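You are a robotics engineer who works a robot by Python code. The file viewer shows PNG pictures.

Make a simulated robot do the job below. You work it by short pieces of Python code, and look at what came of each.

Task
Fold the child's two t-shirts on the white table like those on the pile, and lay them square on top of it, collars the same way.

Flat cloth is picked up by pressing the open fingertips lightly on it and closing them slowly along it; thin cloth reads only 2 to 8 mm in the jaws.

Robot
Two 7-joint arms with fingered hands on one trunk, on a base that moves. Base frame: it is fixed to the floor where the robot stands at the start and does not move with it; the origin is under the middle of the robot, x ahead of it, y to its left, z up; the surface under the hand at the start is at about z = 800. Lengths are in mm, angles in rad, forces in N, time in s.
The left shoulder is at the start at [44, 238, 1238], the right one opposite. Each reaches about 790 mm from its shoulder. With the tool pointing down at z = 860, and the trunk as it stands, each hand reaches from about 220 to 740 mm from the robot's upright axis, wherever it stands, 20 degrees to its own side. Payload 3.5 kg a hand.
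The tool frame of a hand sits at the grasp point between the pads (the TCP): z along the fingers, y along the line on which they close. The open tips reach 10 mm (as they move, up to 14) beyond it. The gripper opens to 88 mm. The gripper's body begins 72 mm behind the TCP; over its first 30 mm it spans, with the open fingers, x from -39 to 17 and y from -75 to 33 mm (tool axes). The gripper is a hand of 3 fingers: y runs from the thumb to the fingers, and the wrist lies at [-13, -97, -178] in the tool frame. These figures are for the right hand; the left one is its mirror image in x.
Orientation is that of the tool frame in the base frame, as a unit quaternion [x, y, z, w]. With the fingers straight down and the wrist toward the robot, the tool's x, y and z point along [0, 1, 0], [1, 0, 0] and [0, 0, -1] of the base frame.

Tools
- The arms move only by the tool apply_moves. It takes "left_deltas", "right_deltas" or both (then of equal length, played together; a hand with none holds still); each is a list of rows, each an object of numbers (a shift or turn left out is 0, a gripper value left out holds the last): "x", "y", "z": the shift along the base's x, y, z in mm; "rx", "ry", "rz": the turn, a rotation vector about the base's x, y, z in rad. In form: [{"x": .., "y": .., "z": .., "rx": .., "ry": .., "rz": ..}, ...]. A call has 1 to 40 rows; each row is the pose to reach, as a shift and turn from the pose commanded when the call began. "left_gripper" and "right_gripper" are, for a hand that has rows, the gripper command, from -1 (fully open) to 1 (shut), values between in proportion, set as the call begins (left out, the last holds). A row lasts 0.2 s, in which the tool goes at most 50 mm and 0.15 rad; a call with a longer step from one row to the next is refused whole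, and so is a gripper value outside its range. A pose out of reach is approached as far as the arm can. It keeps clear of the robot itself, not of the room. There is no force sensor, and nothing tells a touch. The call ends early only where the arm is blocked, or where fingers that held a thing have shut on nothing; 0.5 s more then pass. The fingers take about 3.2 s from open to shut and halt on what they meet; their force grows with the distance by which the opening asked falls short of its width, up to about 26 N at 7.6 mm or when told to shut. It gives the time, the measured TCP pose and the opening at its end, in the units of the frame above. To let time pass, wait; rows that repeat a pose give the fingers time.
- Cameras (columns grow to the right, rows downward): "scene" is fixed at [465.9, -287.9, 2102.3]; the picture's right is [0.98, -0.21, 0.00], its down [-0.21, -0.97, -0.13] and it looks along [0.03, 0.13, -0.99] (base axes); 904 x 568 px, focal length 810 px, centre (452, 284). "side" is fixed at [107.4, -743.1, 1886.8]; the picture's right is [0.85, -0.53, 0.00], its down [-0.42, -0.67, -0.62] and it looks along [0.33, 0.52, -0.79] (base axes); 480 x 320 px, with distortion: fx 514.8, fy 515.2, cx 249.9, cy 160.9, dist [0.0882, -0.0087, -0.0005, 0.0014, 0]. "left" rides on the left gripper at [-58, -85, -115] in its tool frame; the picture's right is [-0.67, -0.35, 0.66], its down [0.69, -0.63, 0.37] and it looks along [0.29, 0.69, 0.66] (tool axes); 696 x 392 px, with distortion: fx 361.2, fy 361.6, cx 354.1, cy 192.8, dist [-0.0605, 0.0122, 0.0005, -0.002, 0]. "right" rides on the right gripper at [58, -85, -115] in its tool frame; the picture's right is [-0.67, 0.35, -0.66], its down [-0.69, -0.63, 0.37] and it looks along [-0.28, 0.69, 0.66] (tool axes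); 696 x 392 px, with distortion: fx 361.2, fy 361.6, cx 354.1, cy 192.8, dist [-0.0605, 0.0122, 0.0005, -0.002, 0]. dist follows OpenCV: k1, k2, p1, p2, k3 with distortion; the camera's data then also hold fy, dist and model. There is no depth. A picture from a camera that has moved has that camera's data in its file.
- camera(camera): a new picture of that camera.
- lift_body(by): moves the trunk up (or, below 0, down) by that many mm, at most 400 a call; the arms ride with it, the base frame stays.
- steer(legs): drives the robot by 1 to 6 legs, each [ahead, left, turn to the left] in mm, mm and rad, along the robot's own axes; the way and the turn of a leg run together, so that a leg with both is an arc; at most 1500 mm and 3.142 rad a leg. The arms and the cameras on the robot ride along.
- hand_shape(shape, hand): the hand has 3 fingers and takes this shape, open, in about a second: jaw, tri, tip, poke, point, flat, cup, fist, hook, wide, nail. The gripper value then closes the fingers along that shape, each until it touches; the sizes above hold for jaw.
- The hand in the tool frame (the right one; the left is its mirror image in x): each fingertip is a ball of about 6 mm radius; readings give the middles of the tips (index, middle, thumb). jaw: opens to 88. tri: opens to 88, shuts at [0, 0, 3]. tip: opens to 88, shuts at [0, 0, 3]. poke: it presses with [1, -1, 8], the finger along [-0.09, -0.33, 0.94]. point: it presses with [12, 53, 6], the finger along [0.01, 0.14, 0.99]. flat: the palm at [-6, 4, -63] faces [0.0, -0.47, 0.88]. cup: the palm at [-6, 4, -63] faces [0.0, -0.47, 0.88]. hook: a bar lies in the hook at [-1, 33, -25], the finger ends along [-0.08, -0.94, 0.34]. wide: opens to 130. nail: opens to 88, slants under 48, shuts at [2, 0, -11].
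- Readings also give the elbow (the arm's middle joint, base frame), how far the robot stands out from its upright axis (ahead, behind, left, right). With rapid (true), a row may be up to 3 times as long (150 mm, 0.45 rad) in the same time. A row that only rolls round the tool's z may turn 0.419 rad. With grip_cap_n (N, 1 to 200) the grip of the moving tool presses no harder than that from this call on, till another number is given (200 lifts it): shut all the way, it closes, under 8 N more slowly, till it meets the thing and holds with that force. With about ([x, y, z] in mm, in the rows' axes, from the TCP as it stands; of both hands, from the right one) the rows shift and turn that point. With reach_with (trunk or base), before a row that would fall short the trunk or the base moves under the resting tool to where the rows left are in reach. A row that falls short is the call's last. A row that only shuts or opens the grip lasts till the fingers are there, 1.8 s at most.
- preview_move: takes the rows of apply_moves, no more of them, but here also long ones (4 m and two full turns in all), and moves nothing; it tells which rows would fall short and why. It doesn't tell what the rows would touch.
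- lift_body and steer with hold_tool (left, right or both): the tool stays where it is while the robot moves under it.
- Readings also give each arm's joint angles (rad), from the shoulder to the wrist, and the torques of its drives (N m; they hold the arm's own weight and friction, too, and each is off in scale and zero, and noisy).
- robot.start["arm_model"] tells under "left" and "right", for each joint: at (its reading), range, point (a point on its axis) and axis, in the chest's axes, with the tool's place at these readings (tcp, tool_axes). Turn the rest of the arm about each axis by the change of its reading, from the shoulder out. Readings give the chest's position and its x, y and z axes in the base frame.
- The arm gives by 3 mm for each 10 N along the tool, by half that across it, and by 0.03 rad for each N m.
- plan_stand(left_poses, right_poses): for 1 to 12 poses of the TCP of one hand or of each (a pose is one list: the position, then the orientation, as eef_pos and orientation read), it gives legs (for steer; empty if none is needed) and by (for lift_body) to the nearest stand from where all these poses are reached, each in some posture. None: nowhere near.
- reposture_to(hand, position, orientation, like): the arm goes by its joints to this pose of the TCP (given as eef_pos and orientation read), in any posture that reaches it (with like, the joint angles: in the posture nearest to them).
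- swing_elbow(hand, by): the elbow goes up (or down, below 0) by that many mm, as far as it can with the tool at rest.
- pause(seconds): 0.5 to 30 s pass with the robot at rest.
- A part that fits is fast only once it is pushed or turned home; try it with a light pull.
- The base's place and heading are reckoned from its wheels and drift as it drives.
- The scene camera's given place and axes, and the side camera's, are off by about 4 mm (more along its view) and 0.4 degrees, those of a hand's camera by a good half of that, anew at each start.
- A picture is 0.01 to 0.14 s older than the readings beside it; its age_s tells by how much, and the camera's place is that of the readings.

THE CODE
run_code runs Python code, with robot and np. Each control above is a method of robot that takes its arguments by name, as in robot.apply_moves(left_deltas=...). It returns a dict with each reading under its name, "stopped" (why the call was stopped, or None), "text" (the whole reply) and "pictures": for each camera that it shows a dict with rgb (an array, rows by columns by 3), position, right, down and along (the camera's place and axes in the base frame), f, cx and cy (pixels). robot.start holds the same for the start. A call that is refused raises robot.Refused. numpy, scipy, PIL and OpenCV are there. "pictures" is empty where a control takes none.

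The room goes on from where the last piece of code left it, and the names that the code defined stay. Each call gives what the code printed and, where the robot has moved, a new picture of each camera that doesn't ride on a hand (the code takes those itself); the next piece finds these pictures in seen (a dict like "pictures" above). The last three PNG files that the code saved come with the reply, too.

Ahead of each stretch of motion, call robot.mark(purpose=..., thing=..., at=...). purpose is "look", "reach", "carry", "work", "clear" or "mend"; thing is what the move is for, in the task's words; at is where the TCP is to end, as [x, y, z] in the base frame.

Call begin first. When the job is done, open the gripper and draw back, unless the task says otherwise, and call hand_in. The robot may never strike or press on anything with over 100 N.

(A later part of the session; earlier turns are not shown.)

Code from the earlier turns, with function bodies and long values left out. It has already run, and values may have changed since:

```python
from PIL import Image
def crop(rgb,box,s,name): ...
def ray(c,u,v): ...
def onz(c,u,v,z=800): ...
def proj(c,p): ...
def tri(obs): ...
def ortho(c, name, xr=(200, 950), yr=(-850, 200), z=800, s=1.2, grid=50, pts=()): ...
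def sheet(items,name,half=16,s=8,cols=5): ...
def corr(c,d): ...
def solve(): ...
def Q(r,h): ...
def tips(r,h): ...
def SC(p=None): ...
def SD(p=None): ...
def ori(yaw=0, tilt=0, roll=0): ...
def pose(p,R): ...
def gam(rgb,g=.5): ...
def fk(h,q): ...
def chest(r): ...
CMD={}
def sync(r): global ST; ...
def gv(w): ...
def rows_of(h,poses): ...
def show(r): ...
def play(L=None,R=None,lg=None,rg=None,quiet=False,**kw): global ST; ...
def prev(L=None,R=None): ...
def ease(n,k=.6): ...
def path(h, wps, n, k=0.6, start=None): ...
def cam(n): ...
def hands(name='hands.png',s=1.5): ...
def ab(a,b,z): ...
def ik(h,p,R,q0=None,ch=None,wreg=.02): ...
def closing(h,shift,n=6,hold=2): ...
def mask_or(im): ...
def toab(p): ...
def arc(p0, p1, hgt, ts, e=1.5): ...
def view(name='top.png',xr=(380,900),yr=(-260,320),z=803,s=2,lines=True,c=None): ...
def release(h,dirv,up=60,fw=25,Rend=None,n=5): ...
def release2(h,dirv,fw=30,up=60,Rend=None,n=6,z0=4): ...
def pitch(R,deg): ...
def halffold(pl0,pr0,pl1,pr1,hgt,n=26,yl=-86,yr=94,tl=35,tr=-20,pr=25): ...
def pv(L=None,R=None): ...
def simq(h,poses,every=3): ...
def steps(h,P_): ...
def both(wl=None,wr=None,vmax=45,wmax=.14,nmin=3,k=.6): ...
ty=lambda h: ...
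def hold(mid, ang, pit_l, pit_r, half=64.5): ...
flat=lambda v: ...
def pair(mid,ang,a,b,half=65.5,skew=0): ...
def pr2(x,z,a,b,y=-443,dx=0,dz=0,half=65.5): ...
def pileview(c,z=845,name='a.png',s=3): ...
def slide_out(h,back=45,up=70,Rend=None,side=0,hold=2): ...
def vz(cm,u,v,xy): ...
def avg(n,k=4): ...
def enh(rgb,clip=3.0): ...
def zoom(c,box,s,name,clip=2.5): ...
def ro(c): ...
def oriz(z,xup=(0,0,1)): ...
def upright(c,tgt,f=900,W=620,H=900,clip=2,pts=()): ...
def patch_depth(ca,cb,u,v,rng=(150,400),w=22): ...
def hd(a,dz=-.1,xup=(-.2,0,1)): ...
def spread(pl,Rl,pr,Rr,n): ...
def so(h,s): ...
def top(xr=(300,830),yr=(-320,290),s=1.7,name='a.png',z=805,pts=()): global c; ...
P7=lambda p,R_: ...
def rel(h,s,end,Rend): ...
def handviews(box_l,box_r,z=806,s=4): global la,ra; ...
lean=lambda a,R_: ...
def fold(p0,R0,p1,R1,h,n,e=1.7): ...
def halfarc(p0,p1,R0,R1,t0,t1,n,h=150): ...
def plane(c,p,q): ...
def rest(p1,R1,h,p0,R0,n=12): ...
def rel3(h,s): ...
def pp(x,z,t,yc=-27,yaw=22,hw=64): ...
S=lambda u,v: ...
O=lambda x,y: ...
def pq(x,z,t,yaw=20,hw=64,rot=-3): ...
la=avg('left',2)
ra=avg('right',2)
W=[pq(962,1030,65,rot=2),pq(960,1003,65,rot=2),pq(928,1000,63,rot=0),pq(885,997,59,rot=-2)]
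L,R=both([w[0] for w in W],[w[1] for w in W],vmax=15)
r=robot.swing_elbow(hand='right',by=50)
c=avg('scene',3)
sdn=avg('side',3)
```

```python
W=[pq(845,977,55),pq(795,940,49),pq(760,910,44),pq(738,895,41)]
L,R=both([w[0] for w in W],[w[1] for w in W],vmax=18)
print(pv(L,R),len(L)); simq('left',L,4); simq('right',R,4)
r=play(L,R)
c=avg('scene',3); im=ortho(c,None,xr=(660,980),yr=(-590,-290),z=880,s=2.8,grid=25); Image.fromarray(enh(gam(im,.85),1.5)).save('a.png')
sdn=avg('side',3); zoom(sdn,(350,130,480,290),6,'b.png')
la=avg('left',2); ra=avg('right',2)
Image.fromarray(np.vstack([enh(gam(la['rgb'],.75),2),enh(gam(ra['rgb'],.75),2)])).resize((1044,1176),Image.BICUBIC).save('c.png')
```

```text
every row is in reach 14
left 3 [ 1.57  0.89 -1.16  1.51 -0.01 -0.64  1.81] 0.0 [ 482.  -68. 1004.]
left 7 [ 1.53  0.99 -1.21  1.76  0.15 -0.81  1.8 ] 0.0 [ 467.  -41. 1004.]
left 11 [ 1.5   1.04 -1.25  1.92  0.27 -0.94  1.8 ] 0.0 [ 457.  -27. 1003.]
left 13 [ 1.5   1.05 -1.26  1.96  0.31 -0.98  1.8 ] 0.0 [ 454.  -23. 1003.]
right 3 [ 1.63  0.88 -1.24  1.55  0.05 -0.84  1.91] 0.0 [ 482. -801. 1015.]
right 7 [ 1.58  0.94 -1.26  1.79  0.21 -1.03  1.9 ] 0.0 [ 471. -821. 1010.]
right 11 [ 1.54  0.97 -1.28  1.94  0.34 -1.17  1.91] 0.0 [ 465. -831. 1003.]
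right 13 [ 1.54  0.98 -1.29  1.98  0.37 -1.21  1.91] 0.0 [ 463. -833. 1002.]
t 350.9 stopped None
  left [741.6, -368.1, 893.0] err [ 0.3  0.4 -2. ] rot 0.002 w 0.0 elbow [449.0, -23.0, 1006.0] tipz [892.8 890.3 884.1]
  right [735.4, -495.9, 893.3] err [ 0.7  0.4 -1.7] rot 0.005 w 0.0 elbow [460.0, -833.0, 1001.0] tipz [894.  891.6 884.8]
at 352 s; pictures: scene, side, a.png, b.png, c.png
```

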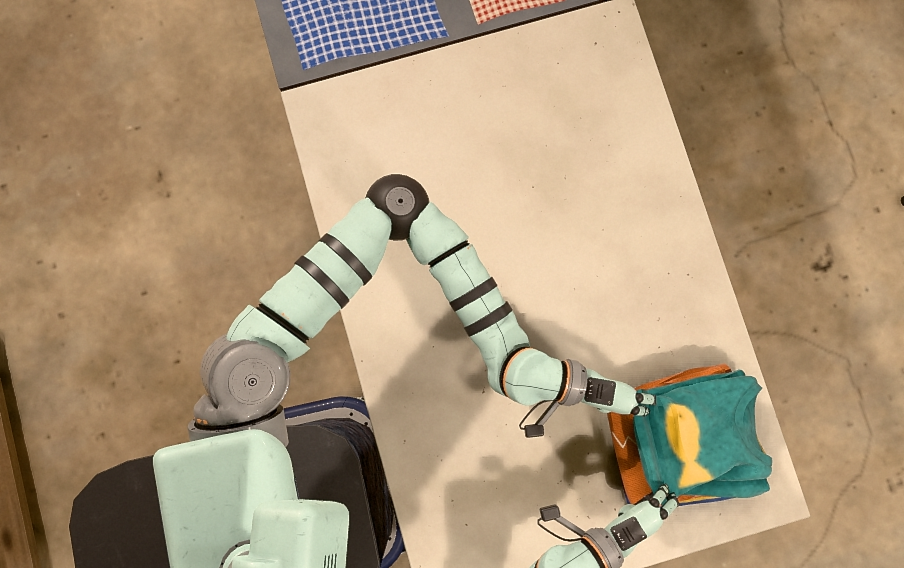

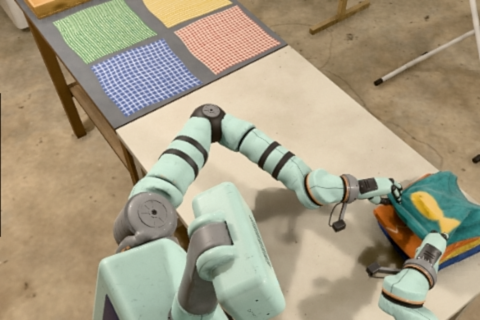

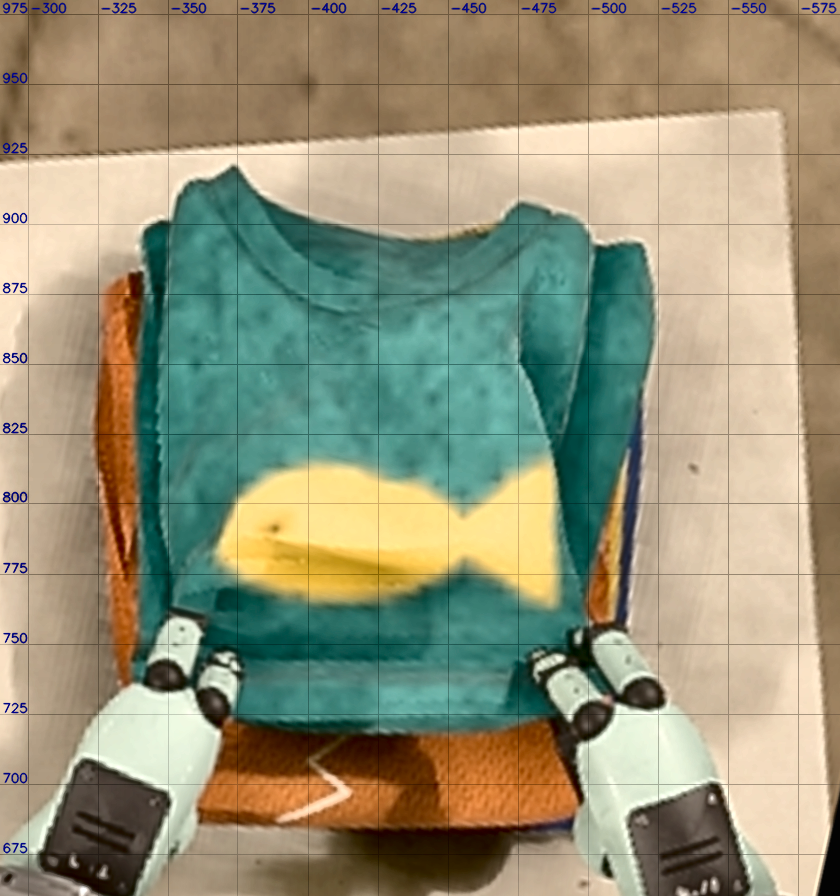

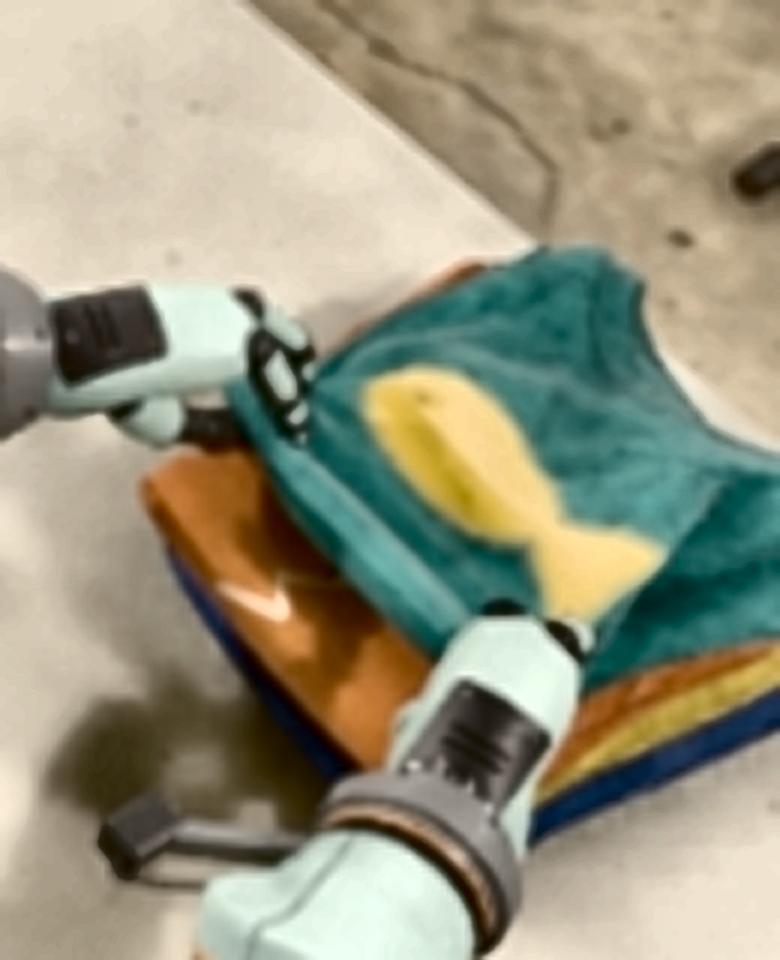

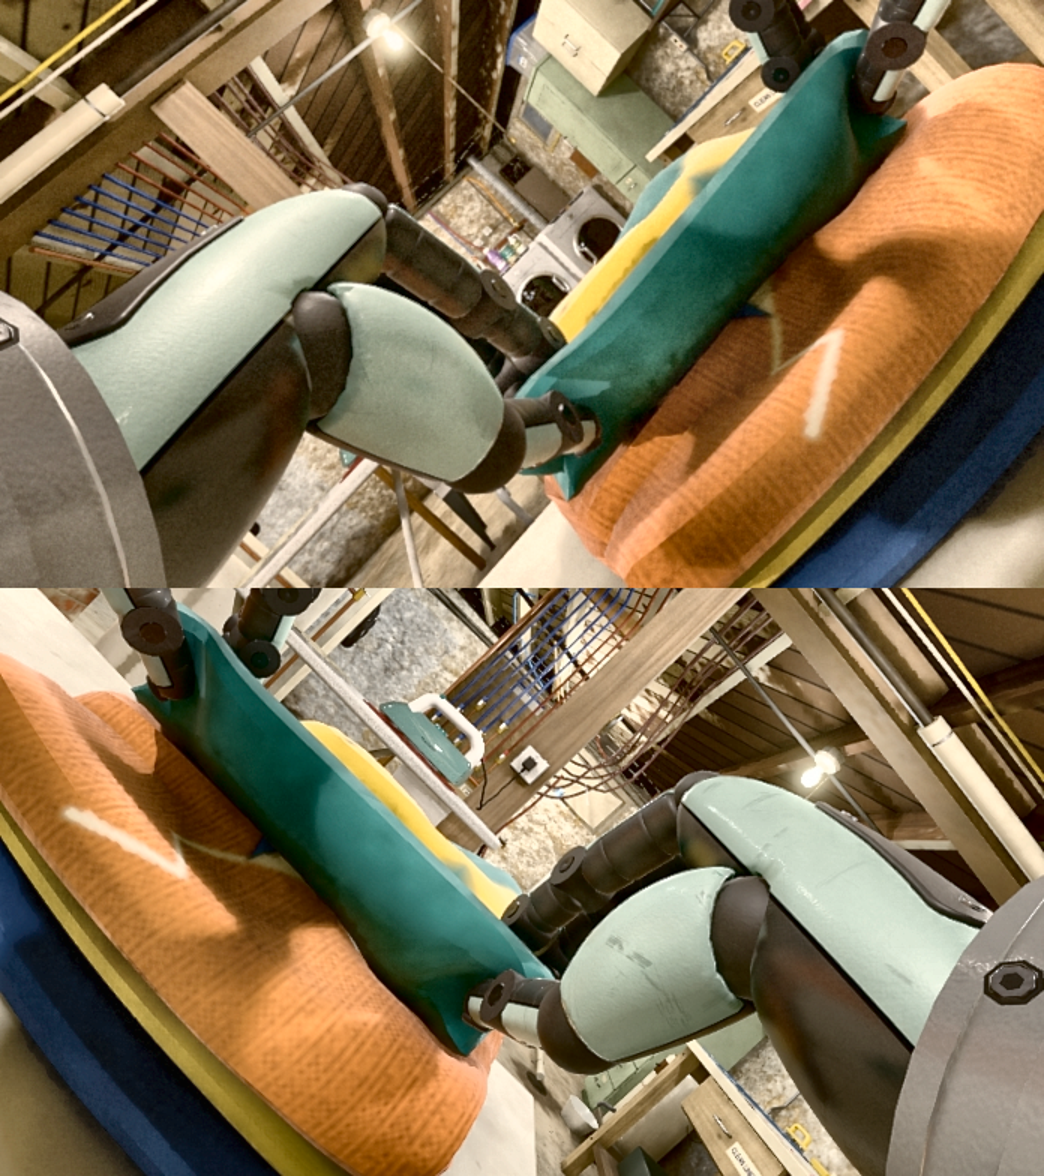

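```python
W=[pq(727,893,40,rot=-2.5)]
wl=[(W[0][0][0]+[0,-2,0],W[0][0][1])]; wr=[(W[0][1][0]+[0,-2,0],W[0][1][1])]
L,R=both(wl,wr,vmax=8); r=play(L,R,quiet=True)
robot.mark(purpose='clear',thing='folded teal t-shirt',at=[640,-540,965])
def so2(h,s):
    p,R_=CMD[h]; rows=[(p+[1,0,3],R_),(p+[2,0,6],R_),(p+[3,0,9],R_),(p+[1,s*1,10],R_)]
    return rows+path(h,[(p+[-24,s*8,11],R_),(p+[-55,s*22,30],R_),(p+[-88,s*45,72],R_)],10,start=rows[-1])
L,R=so2('left',1),so2('right',-1)
print(pv(L,R),steps('left',L)); simq('left',L,4); simq('right',R,4)
r=play(L,R,lg=gv(34),rg=gv(34))
robot.pause(seconds=0.6)
c=avg('scene',4); im=ortho(c,None,xr=(660,980),yr=(-590,-290),z=880,s=2.8,grid=25); Image.fromarray(enh(gam(im,.85),1.5)).save('a.png')
sdn=avg('side',4); zoom(sdn,(350,130,480,290),6,'b.png')
la=avg('left',2); ra=avg('right',2)
Image.fromarray(np.vstack([enh(gam(la['rgb'],.75),2),enh(gam(ra['rgb'],.75),2)])).resize((1044,1176),Image.BICUBIC).save('c.png')
```

```text
every row is in reach (np.float64(17.113892503823447), 0.0)
left 3 [ 1.52  1.07 -1.26  2.01  0.37 -1.03  1.8 ] 0.0 [ 452.  -22. 1011.]
left 7 [ 1.49  1.16 -1.23  2.19  0.4  -1.13  1.85] 0.0 [4.340e+02 1.000e+00 1.018e+03]
left 11 [ 1.54  1.33 -1.19  2.37  0.54 -1.18  1.86] 0.0 [ 405.   28. 1051.]
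left 13 [ 1.56  1.38 -1.17  2.41  0.59 -1.18  1.85] 0.0 [ 396.   35. 1063.]
right 3 [ 1.54  1.   -1.27  2.02  0.42 -1.22  1.89] 0.0 [ 459. -839. 1009.]
right 7 [ 1.51  1.09 -1.25  2.2   0.46 -1.34  1.94] 0.0 [ 444. -860. 1013.]
right 11 [ 1.56  1.24 -1.19  2.39  0.61 -1.41  1.95] 0.0 [ 420. -887. 1044.]
right 13 [ 1.58  1.28 -1.17  2.43  0.67 -1.41  1.95] 0.0 [ 411. -894. 1056.]
t 361.4 stopped None
  left [641.2, -325.3, 964.2] err [-0.6 -0.4 -0.8] rot 0.004 w 35.9 elbow [392.0, 35.0, 1063.0] tipz [976.5 976.5 946.7]
  right [635.8, -543.5, 963.6] err [-0.4 -0.7 -1.4] rot 0.003 w 35.1 elbow [409.0, -895.0, 1057.0] tipz [976.1 975.6 946.6]
at 362 s; pictures: scene, side, a.png, b.png, c.png
```

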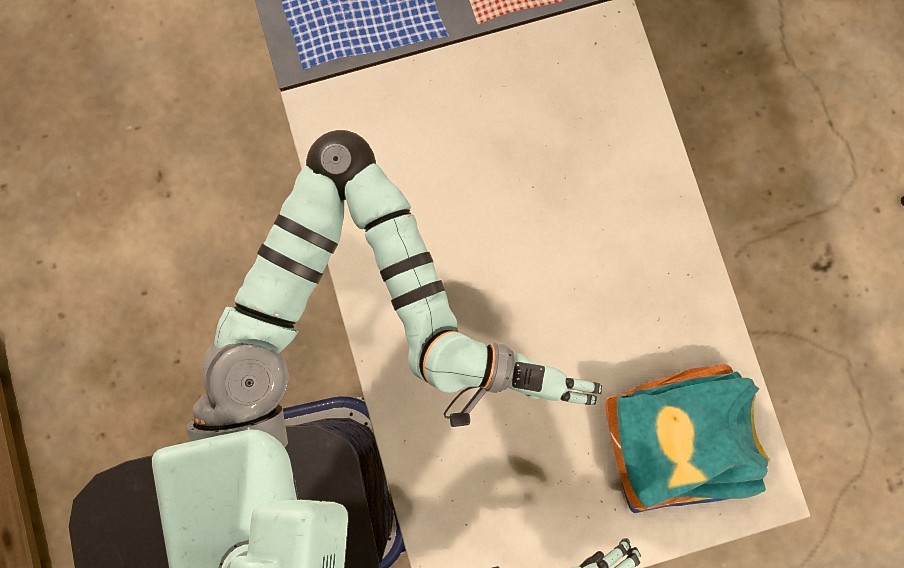

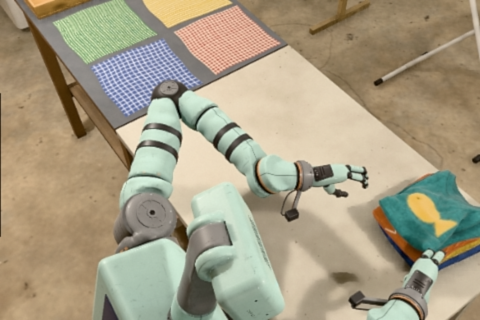

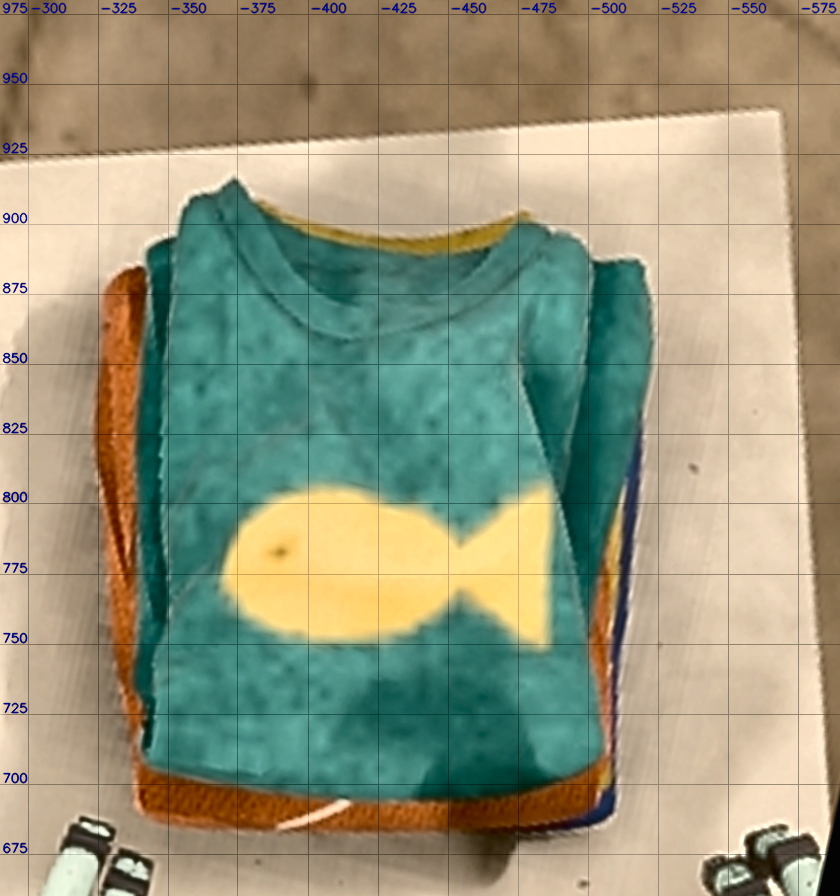

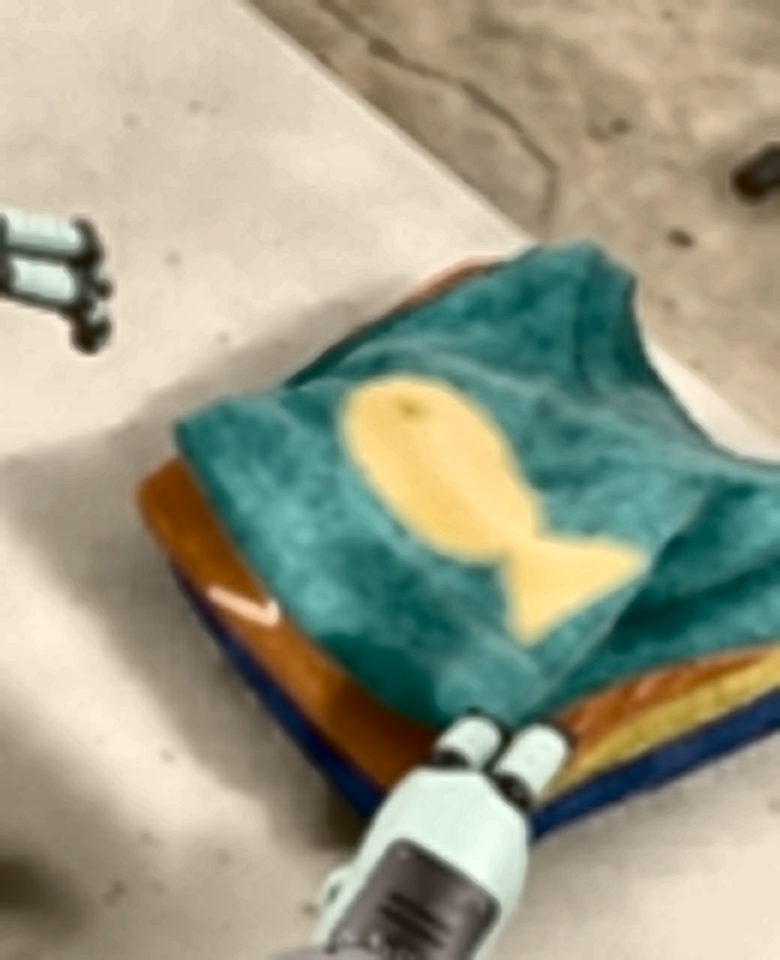

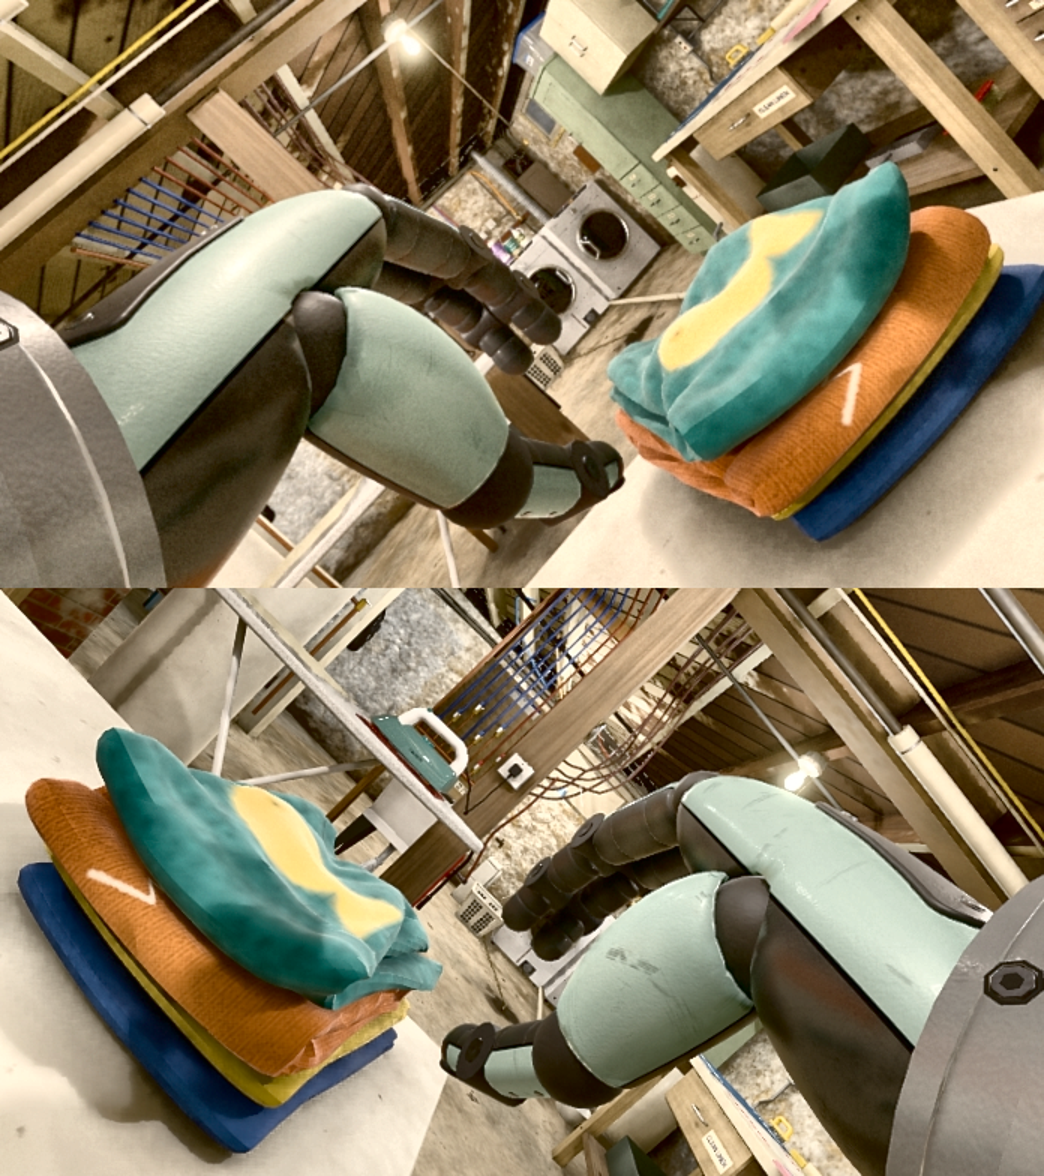

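```python
la=avg('left',4); ra=avg('right',4)
vl=upright(la,(770,-430,860),f=620,H=620,W=700,clip=1.5); vr=upright(ra,(770,-430,860),f=620,H=620,W=700,clip=1.5)
Image.fromarray(np.hstack([vl['rgb'],vr['rgb']])).save('a.png')
zoom(c,(590,345,790,530),5,'b.png',clip=1.2)
L_=lambda u,v:(la,u/1.5,v/1.5); R__=lambda u,v:(ra,u/1.5,(v-588)/1.5)
for nm,a_,b_ in (('teal top R corner',(890,163),(372,975)),('teal top L corner',(668,415),(105,732)),('blue L corner',(818,538),(20,875)),('kite tail end',(848,422),(92,873)),('kite tail bend',(857,366),(154,903)),('fish eye',(677,333),(248,803)),('fish tail near',(822,212),(362,937)),('orange L corner',(765,510),(28,790))):
    p_,e=tri([L_(*a_),R__(*b_)]); print(nm,p_.round(0),e)
```

```text
teal top R corner [ 713. -509.  903.] [array([-1.4, -0.9]), array([-1.4,  1.2])]
teal top L corner [ 708. -351.  899.] [array([9.5, 7.5]), array([ 9.7, -6.7])]
blue L corner [ 718. -359.  809.] [array([1. , 0.9]), array([ 1.3, -0.6])]
kite tail end [ 694. -399.  852.] [array([-0.4, -0.3]), array([-0.4,  0.2])]
kite tail bend [ 703. -422.  859.] [array([-0.1, -0. ]), array([-0.,  0.])]
fish eye [ 764. -392.  903.] [array([5.7, 4.4]), array([ 5.5, -4.6])]
fish tail near [ 748. -489.  899.] [array([-0.7, -0.5]), array([-0.7,  0.6])]
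orange L corner [ 699. -349.  852.] [array([0.2, 0.2]), array([ 0.3, -0.1])]
at 362 s; pictures: a.png, b.png
```

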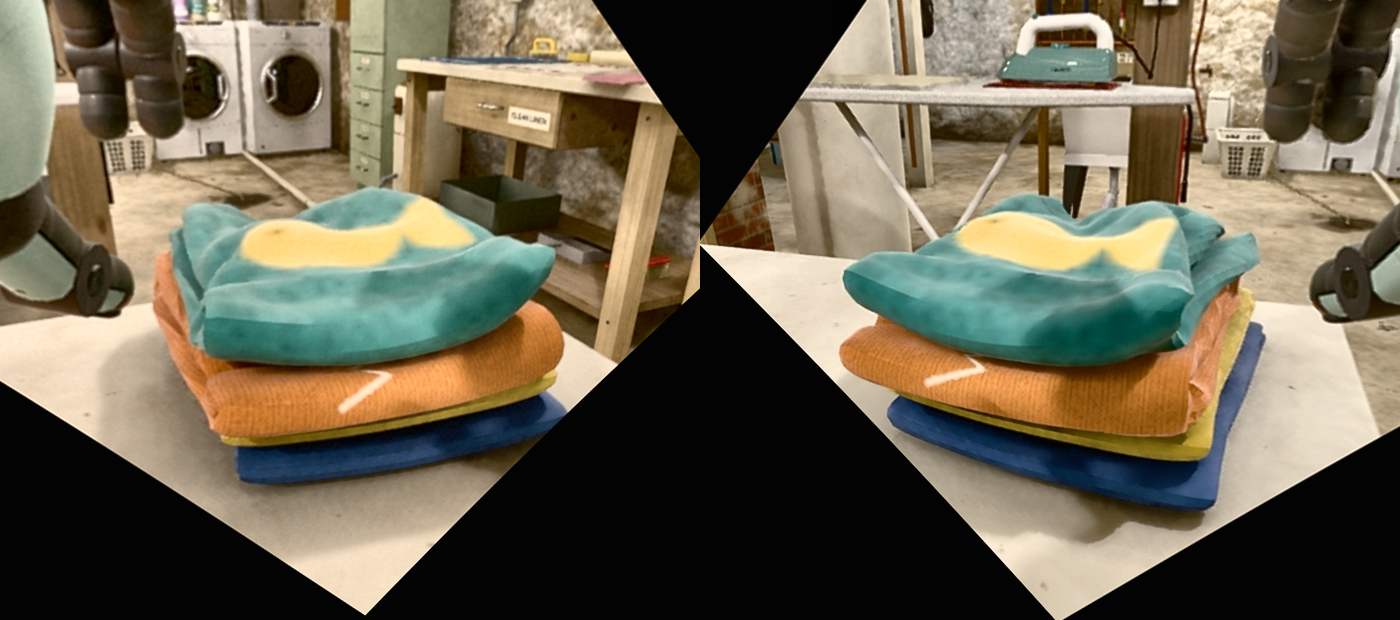

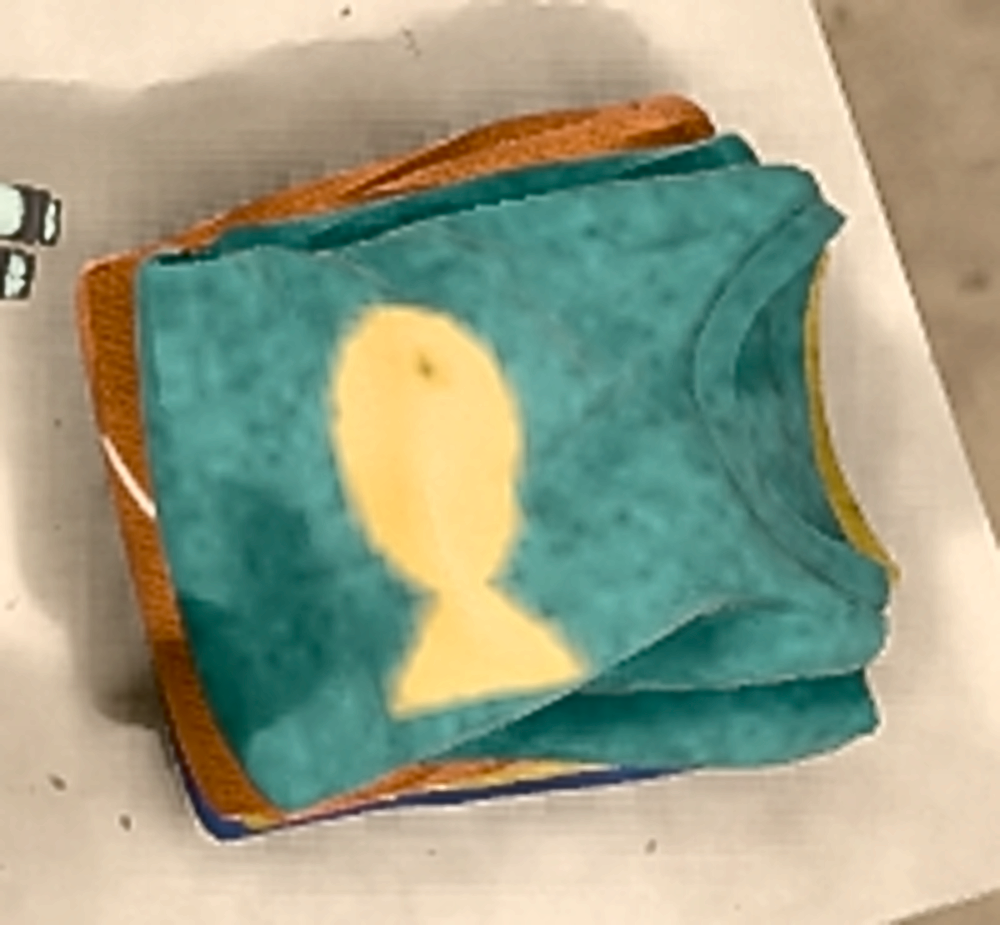

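```python
print(tri([(vl,372,188),(vr,460,201)])); print(tri([(vl,205,204),(vr,335,196)]))
Z_=lambda u,v:(c,590+u/5-.4,345+v/5-.4); S2=lambda u,v:(sdn,350+u/6-.42,130+v/6-.42)
for nm,a_,b_ in (('eye',(425,366),(408,408)),('tail far',(587,672),(642,553)),('tail near',(394,716),(525,642)),('tail notch',(490,582),(543,532)),('collar L tip',(845,216),(634,282)),('near L corner',(145,265),(178,428))):
    p_,e=tri([Z_(*a_),S2(*b_)]); print(nm,p_.round(0),e)
print('outline',[onz(c,590+u/5-.4,345+v/5-.4,z).round(0)[:2].tolist() for u,v,z in ((145,265,895),(285,808,897),(878,725,865),(888,640,875),(845,216,875),(730,132,865))])
print('orange',[onz(c,590+u/5-.4,345+v/5-.4,z).round(0)[:2].tolist() for u,v,z in ((82,272,852),(240,815,852),(690,97,850),(500,118,850))])
print('pile',[onz(c,590+u/5-.4,345+v/5-.4,z).round(0)[:2].tolist() for u,v,z in ((222,840,812),(690,772,812),(898,580,835),(830,250,835))])
```

```text
(array([ 845.10184403, -472.37117387,  904.4652345 ]), [array([0. , 0.1]), array([ 0. , -0.1])])
(array([ 895.05165576, -375.40147377,  889.20660243]), [array([0.3, 2.3]), array([ 0.2, -2.1])])
eye [ 777. -387.  903.] [array([0.1, 0. ]), array([-0., -0.])]
tail far [ 799. -480.  910.] [array([-0.1, -0.1]), array([ 0.1, -0. ])]
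tail near [ 744. -482.  899.] [array([-0.1, -0.1]), array([ 0.1, -0. ])]
tail notch [ 781. -452.  900.] [array([0.5, 0.3]), array([-0.4, -0. ])]
collar L tip [ 923. -374.  863.] [array([0.2, 0.1]), array([-0.1, -0. ])]
near L corner [ 708. -342.  887.] [array([0.1, 0.1]), array([-0.1, -0. ])]
outline [[706.0, -342.0], [708.0, -501.0], [892.0, -521.0], [898.0, -496.0], [918.0, -373.0], [895.0, -342.0]]
orange [[695.0, -342.0], [703.0, -508.0], [891.0, -330.0], [832.0, -324.0]]
pile [[703.0, -522.0], [850.0, -533.0], [920.0, -486.0], [926.0, -385.0]]
at 362 s; pictures: none, as the robot has not moved
```

```python
robot.mark(purpose='work',thing='folded teal t-shirt',at=[770,-500,835])
r=robot.hand_shape(shape='flat',hand='left'); r=robot.hand_shape(shape='flat',hand='right'); ST=r; show(r)
print(r['left_fingertips'],r['right_fingertips'])
sdn=avg('side',3); zoom(sdn,(270,130,480,320),4.5,'b.png')
la=avg('left',2); ra=avg('right',2)
Image.fromarray(np.vstack([enh(gam(la['rgb'],.75),2),enh(gam(ra['rgb'],.75),2)])).save('c.png')
```

```text
t 363.8 stopped None
  left [641.3, -325.3, 964.2] err [-0.5 -0.4 -0.8] rot 0.004 w 0.0 elbow [392.0, 35.0, 1063.0] tipz [1032.4 1033.3 1024.8]
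  right [636.0, -543.2, 964.0] err [-0.2 -0.4 -1. ] rot 0.003 w 80.6 elbow [409.0, -895.0, 1057.0] tipz [1028.2 1025.3 1021.3]
[[-10.2, 80.8, -21.1], [9.0, 88.3, -16.1], [-34.1, 47.5, -39.1]] [[8.8, 78.2, -18.0], [-8.9, 82.7, -10.5], [39.4, 43.6, -38.1]]
at 364 s; pictures: scene, side, b.png, c.png
```

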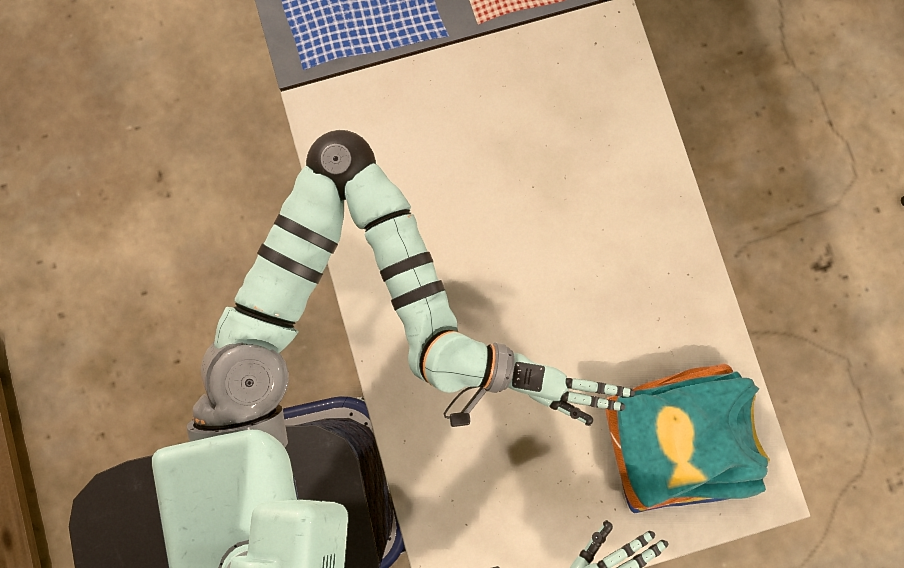

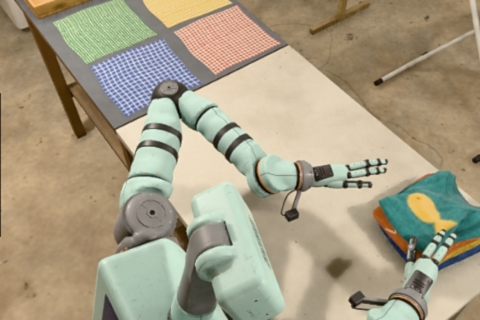

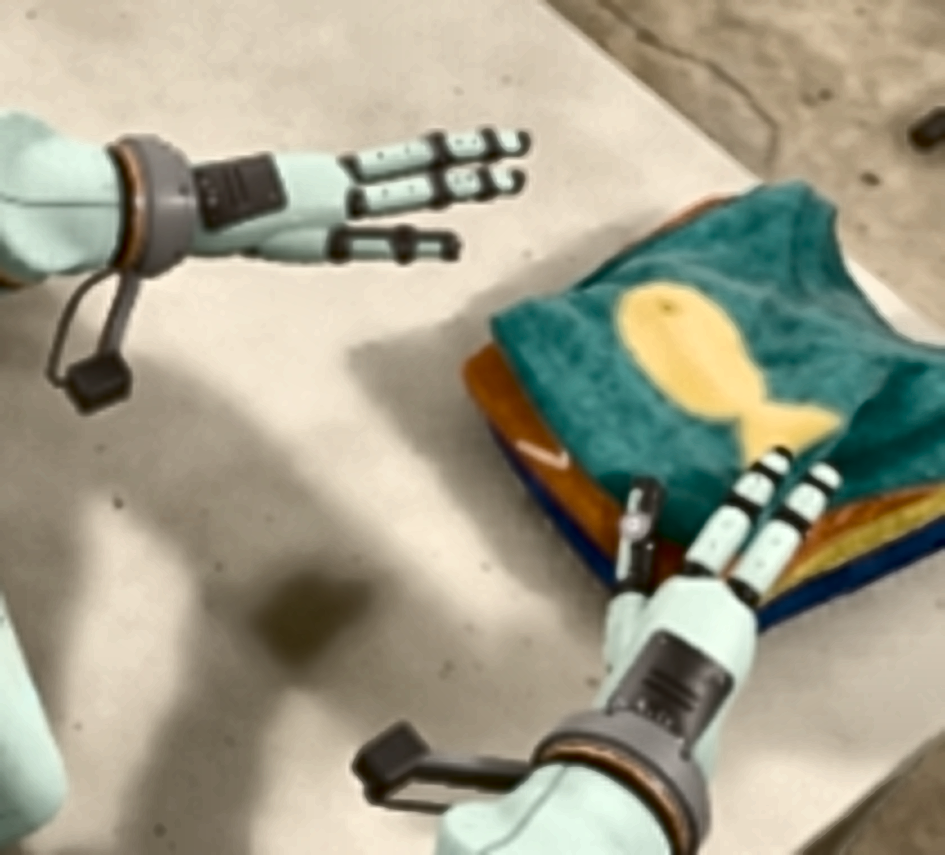

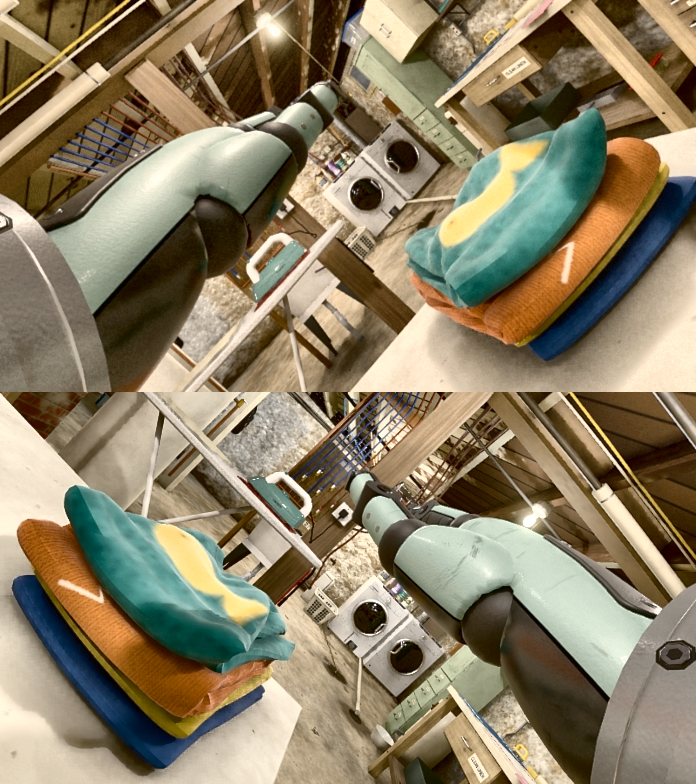

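```python
def pt(x,z,t,hw,yaw=16,yc=-431): return (np.array([x,yc+hw,z*1.]),ori(-yaw,t)),(np.array([x,yc-hw,z*1.]),ori(yaw,t))
W=[pt(735,935,28,74),pt(769,885,22,67),pt(770,860,22,66),pt(770,832,22,66)]
L,R=both([w[0] for w in W],[w[1] for w in W],vmax=22,k=.85)
L+= [L[-1]]*2; R+=[R[-1]]*2
print(pv(L,R),len(L)); simq('left',L,5); simq('right',R,5)
ok=all(ik(h,*P_[-1])[2][3][2]>915 for h,P_ in (('left',L),('right',R))); print(ok)
if ok:
    r=play(L,R)
    sdn=avg('side',2); zoom(sdn,(330,130,480,300),5,'c.png')
    if not r['stopped']:
        robot.mark(purpose='clear',thing='folded teal t-shirt',at=[645,-545,965])
        W=[pt(769,865,22,66),pt(755,910,24,72),pt(645,965,34,112,yaw=20)]
        L,R=both([w[0] for w in W],[w[1] for w in W],vmax=28,k=.85); print(pv(L,R))
        r=play(L,R,lg=-1,rg=-1)
        robot.pause(seconds=1)
        la=avg('left',4); ra=avg('right',4); c=avg('scene',4); sdn=avg('side',4)
        vl=upright(la,(770,-430,860),f=620,H=620,W=700,clip=1.5); vr=upright(ra,(770,-430,860),f=620,H=620,W=700,clip=1.5)
        Image.fromarray(np.hstack([vl['rgb'],vr['rgb']])).save('a.png')
        zoom(c,(590,345,790,530),5,'b.png',clip=1.2)
```

```text
every row is in reach 18
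left 4 [ 1.65  1.21 -1.21  2.17  0.76 -1.19  1.75] 0.0 [ 434.   -2. 1061.]
left 9 [ 1.7   0.98 -1.3   1.77  0.91 -1.1   1.56] 0.0 [ 475.  -56. 1045.]
left 14 [ 1.6   0.91 -1.33  1.69  0.78 -1.04  1.58] 0.0 [ 479.  -66. 1010.]
left 17 [ 1.59  0.91 -1.34  1.69  0.76 -1.03  1.59] 0.0 [ 478.  -66. 1008.]
right 4 [ 1.67  1.14 -1.21  2.17  0.78 -1.31  1.81] 0.0 [ 442. -861. 1057.]
right 9 [ 1.71  0.93 -1.29  1.75  0.91 -1.12  1.57] 0.0 [ 477. -808. 1043.]
right 14 [ 1.6   0.86 -1.33  1.66  0.78 -1.05  1.58] 0.0 [ 481. -798. 1007.]
right 17 [ 1.6   0.86 -1.33  1.66  0.77 -1.05  1.59] 0.0 [ 480. -798. 1005.]
True
t 367.9 stopped None
  left [770.1, -365.1, 830.9] err [ 0.1 -0.1 -1.1] rot 0.002 w 0.0 elbow [476.0, -65.0, 1011.0] tipz [880.8 879.  886.6]
  right [769.5, -497.3, 831.0] err [-0.5 -0.3 -1. ] rot 0.003 w 0.0 elbow [479.0, -800.0, 1006.0] tipz [880.6 879.7 885.9]
every row is in reach
t 370.7 stopped None
  left [644.6, -318.7, 964.1] err [-0.4  0.3 -0.9] rot 0.005 w 0.0 elbow [395.0, 29.0, 1081.0] tipz [1026.5 1026.5 1022.4]
  right [644.9, -543.0, 964.3] err [-0.1 -0.  -0.7] rot 0.005 w 0.0 elbow [407.0, -895.0, 1073.0] tipz [1027.  1027.9 1023.4]
at 372 s; pictures: scene, side, c.png, a.png, b.png
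```

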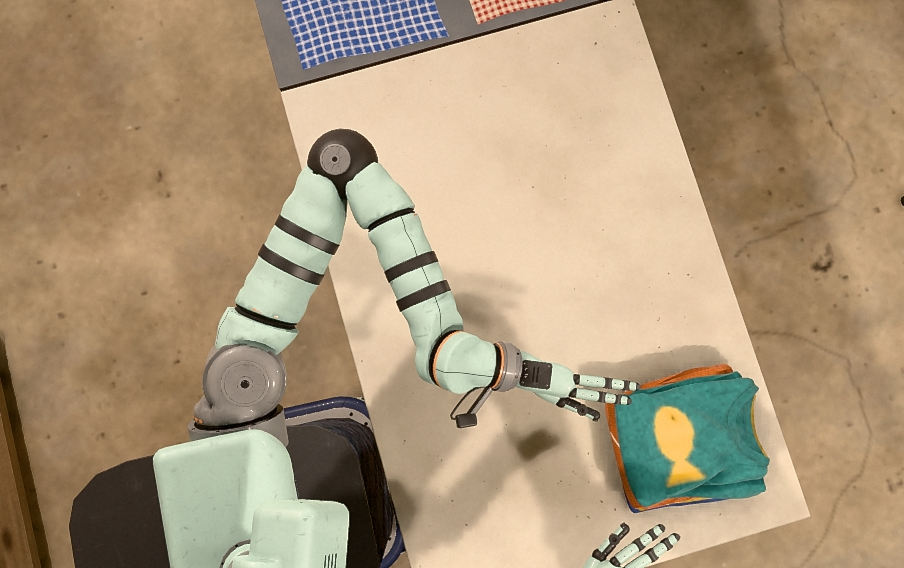

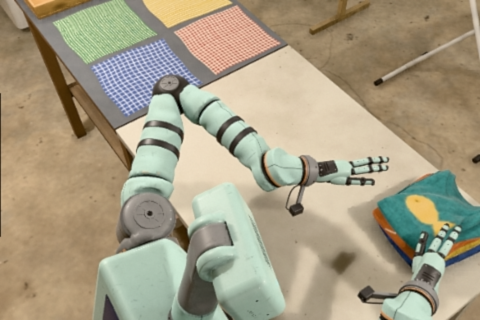

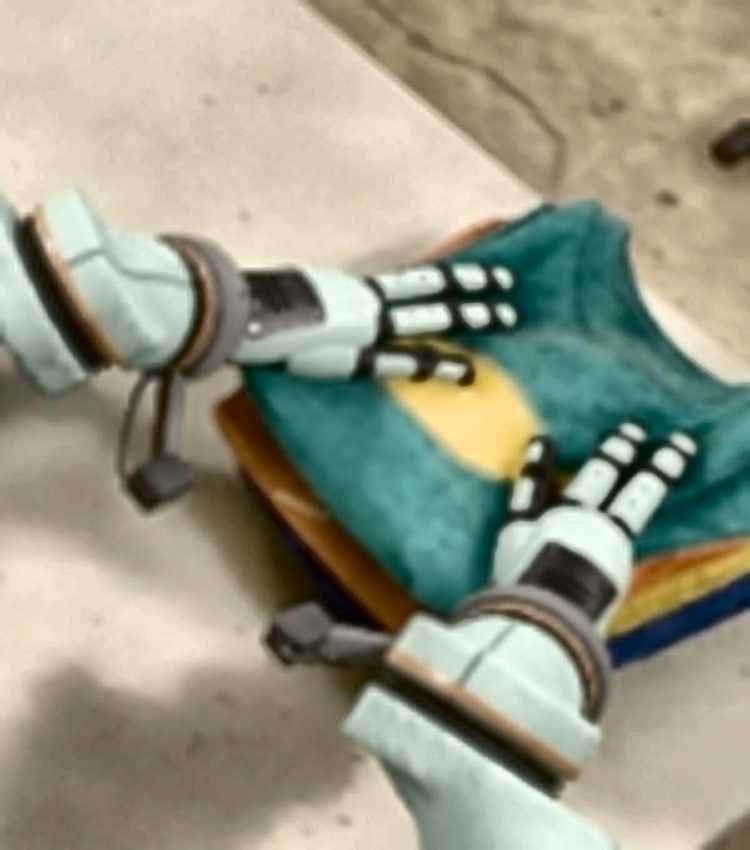

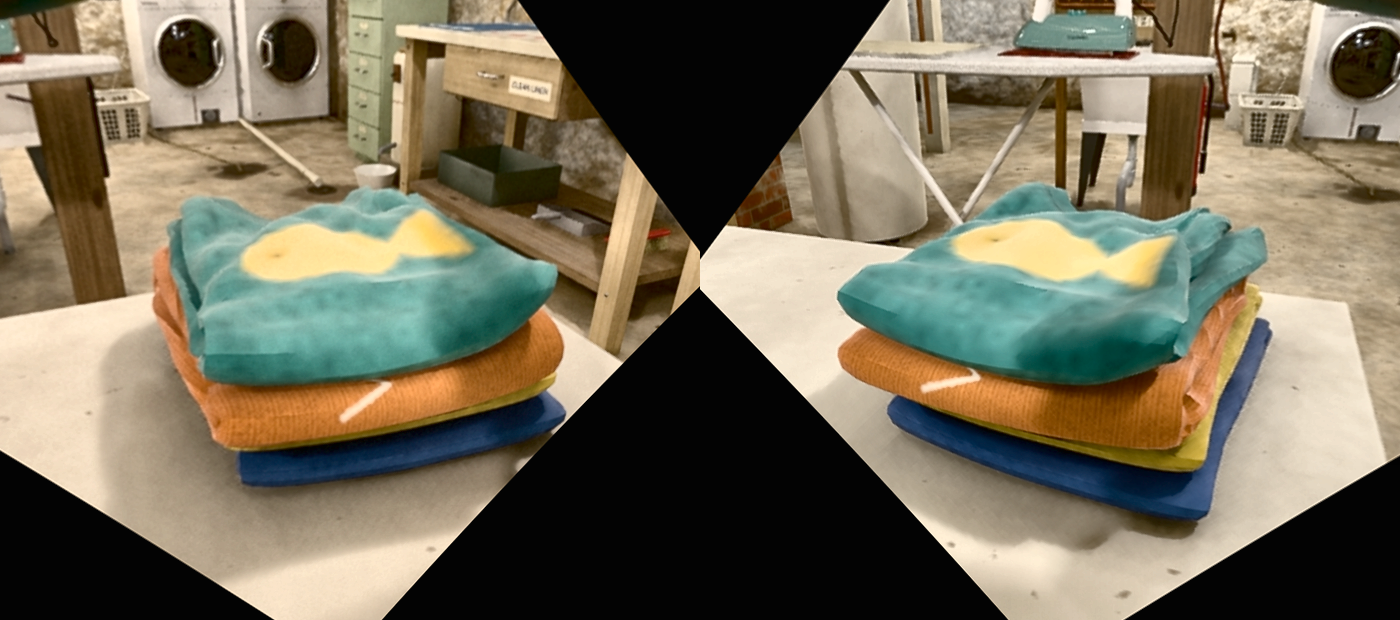

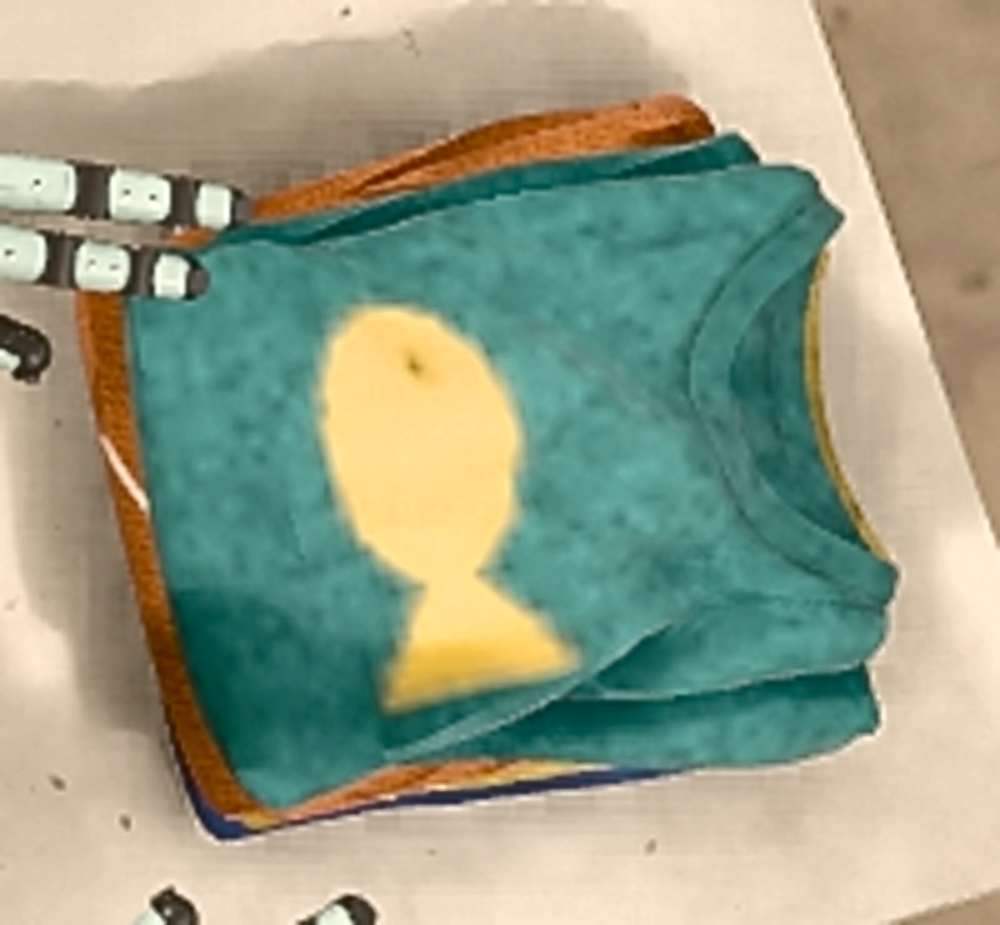

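```python
robot.mark(purpose='clear',thing='pile of t-shirts',at=[645,-543,1105])
r=robot.lift_body(by=140); sync(r); show(r)
c=avg('scene',4); sdn=avg('side',4)
im=ortho(c,None,xr=(650,980),yr=(-590,-280),z=870,s=2.6,grid=25); Image.fromarray(enh(gam(im,.85),1.3)).save('a.png')
zoom(sdn,(350,140,480,300),6,'b.png',clip=1.3)
s0=robot.start['pictures']['scene']['rgb']
Image.fromarray(np.vstack([s0[:130,240:660],c['rgb'][:130,240:660]])).resize((840,520)).save('c.png')
```

```text
t 374.0 stopped None
  left [645.3, -318.9, 1102.4] err [0. 0. 0.] rot 0.0 w 0.0 elbow [359.0, 7.0, 1128.0] tipz [1164.8 1164.8 1160.5]
  right [646.4, -543.0, 1102.5] err [0. 0. 0.] rot 0.0 w 0.0 elbow [366.0, -868.0, 1117.0] tipz [1165.1 1166.  1161.5]
at 374 s; pictures: scene, side, a.png, b.png, c.png
```

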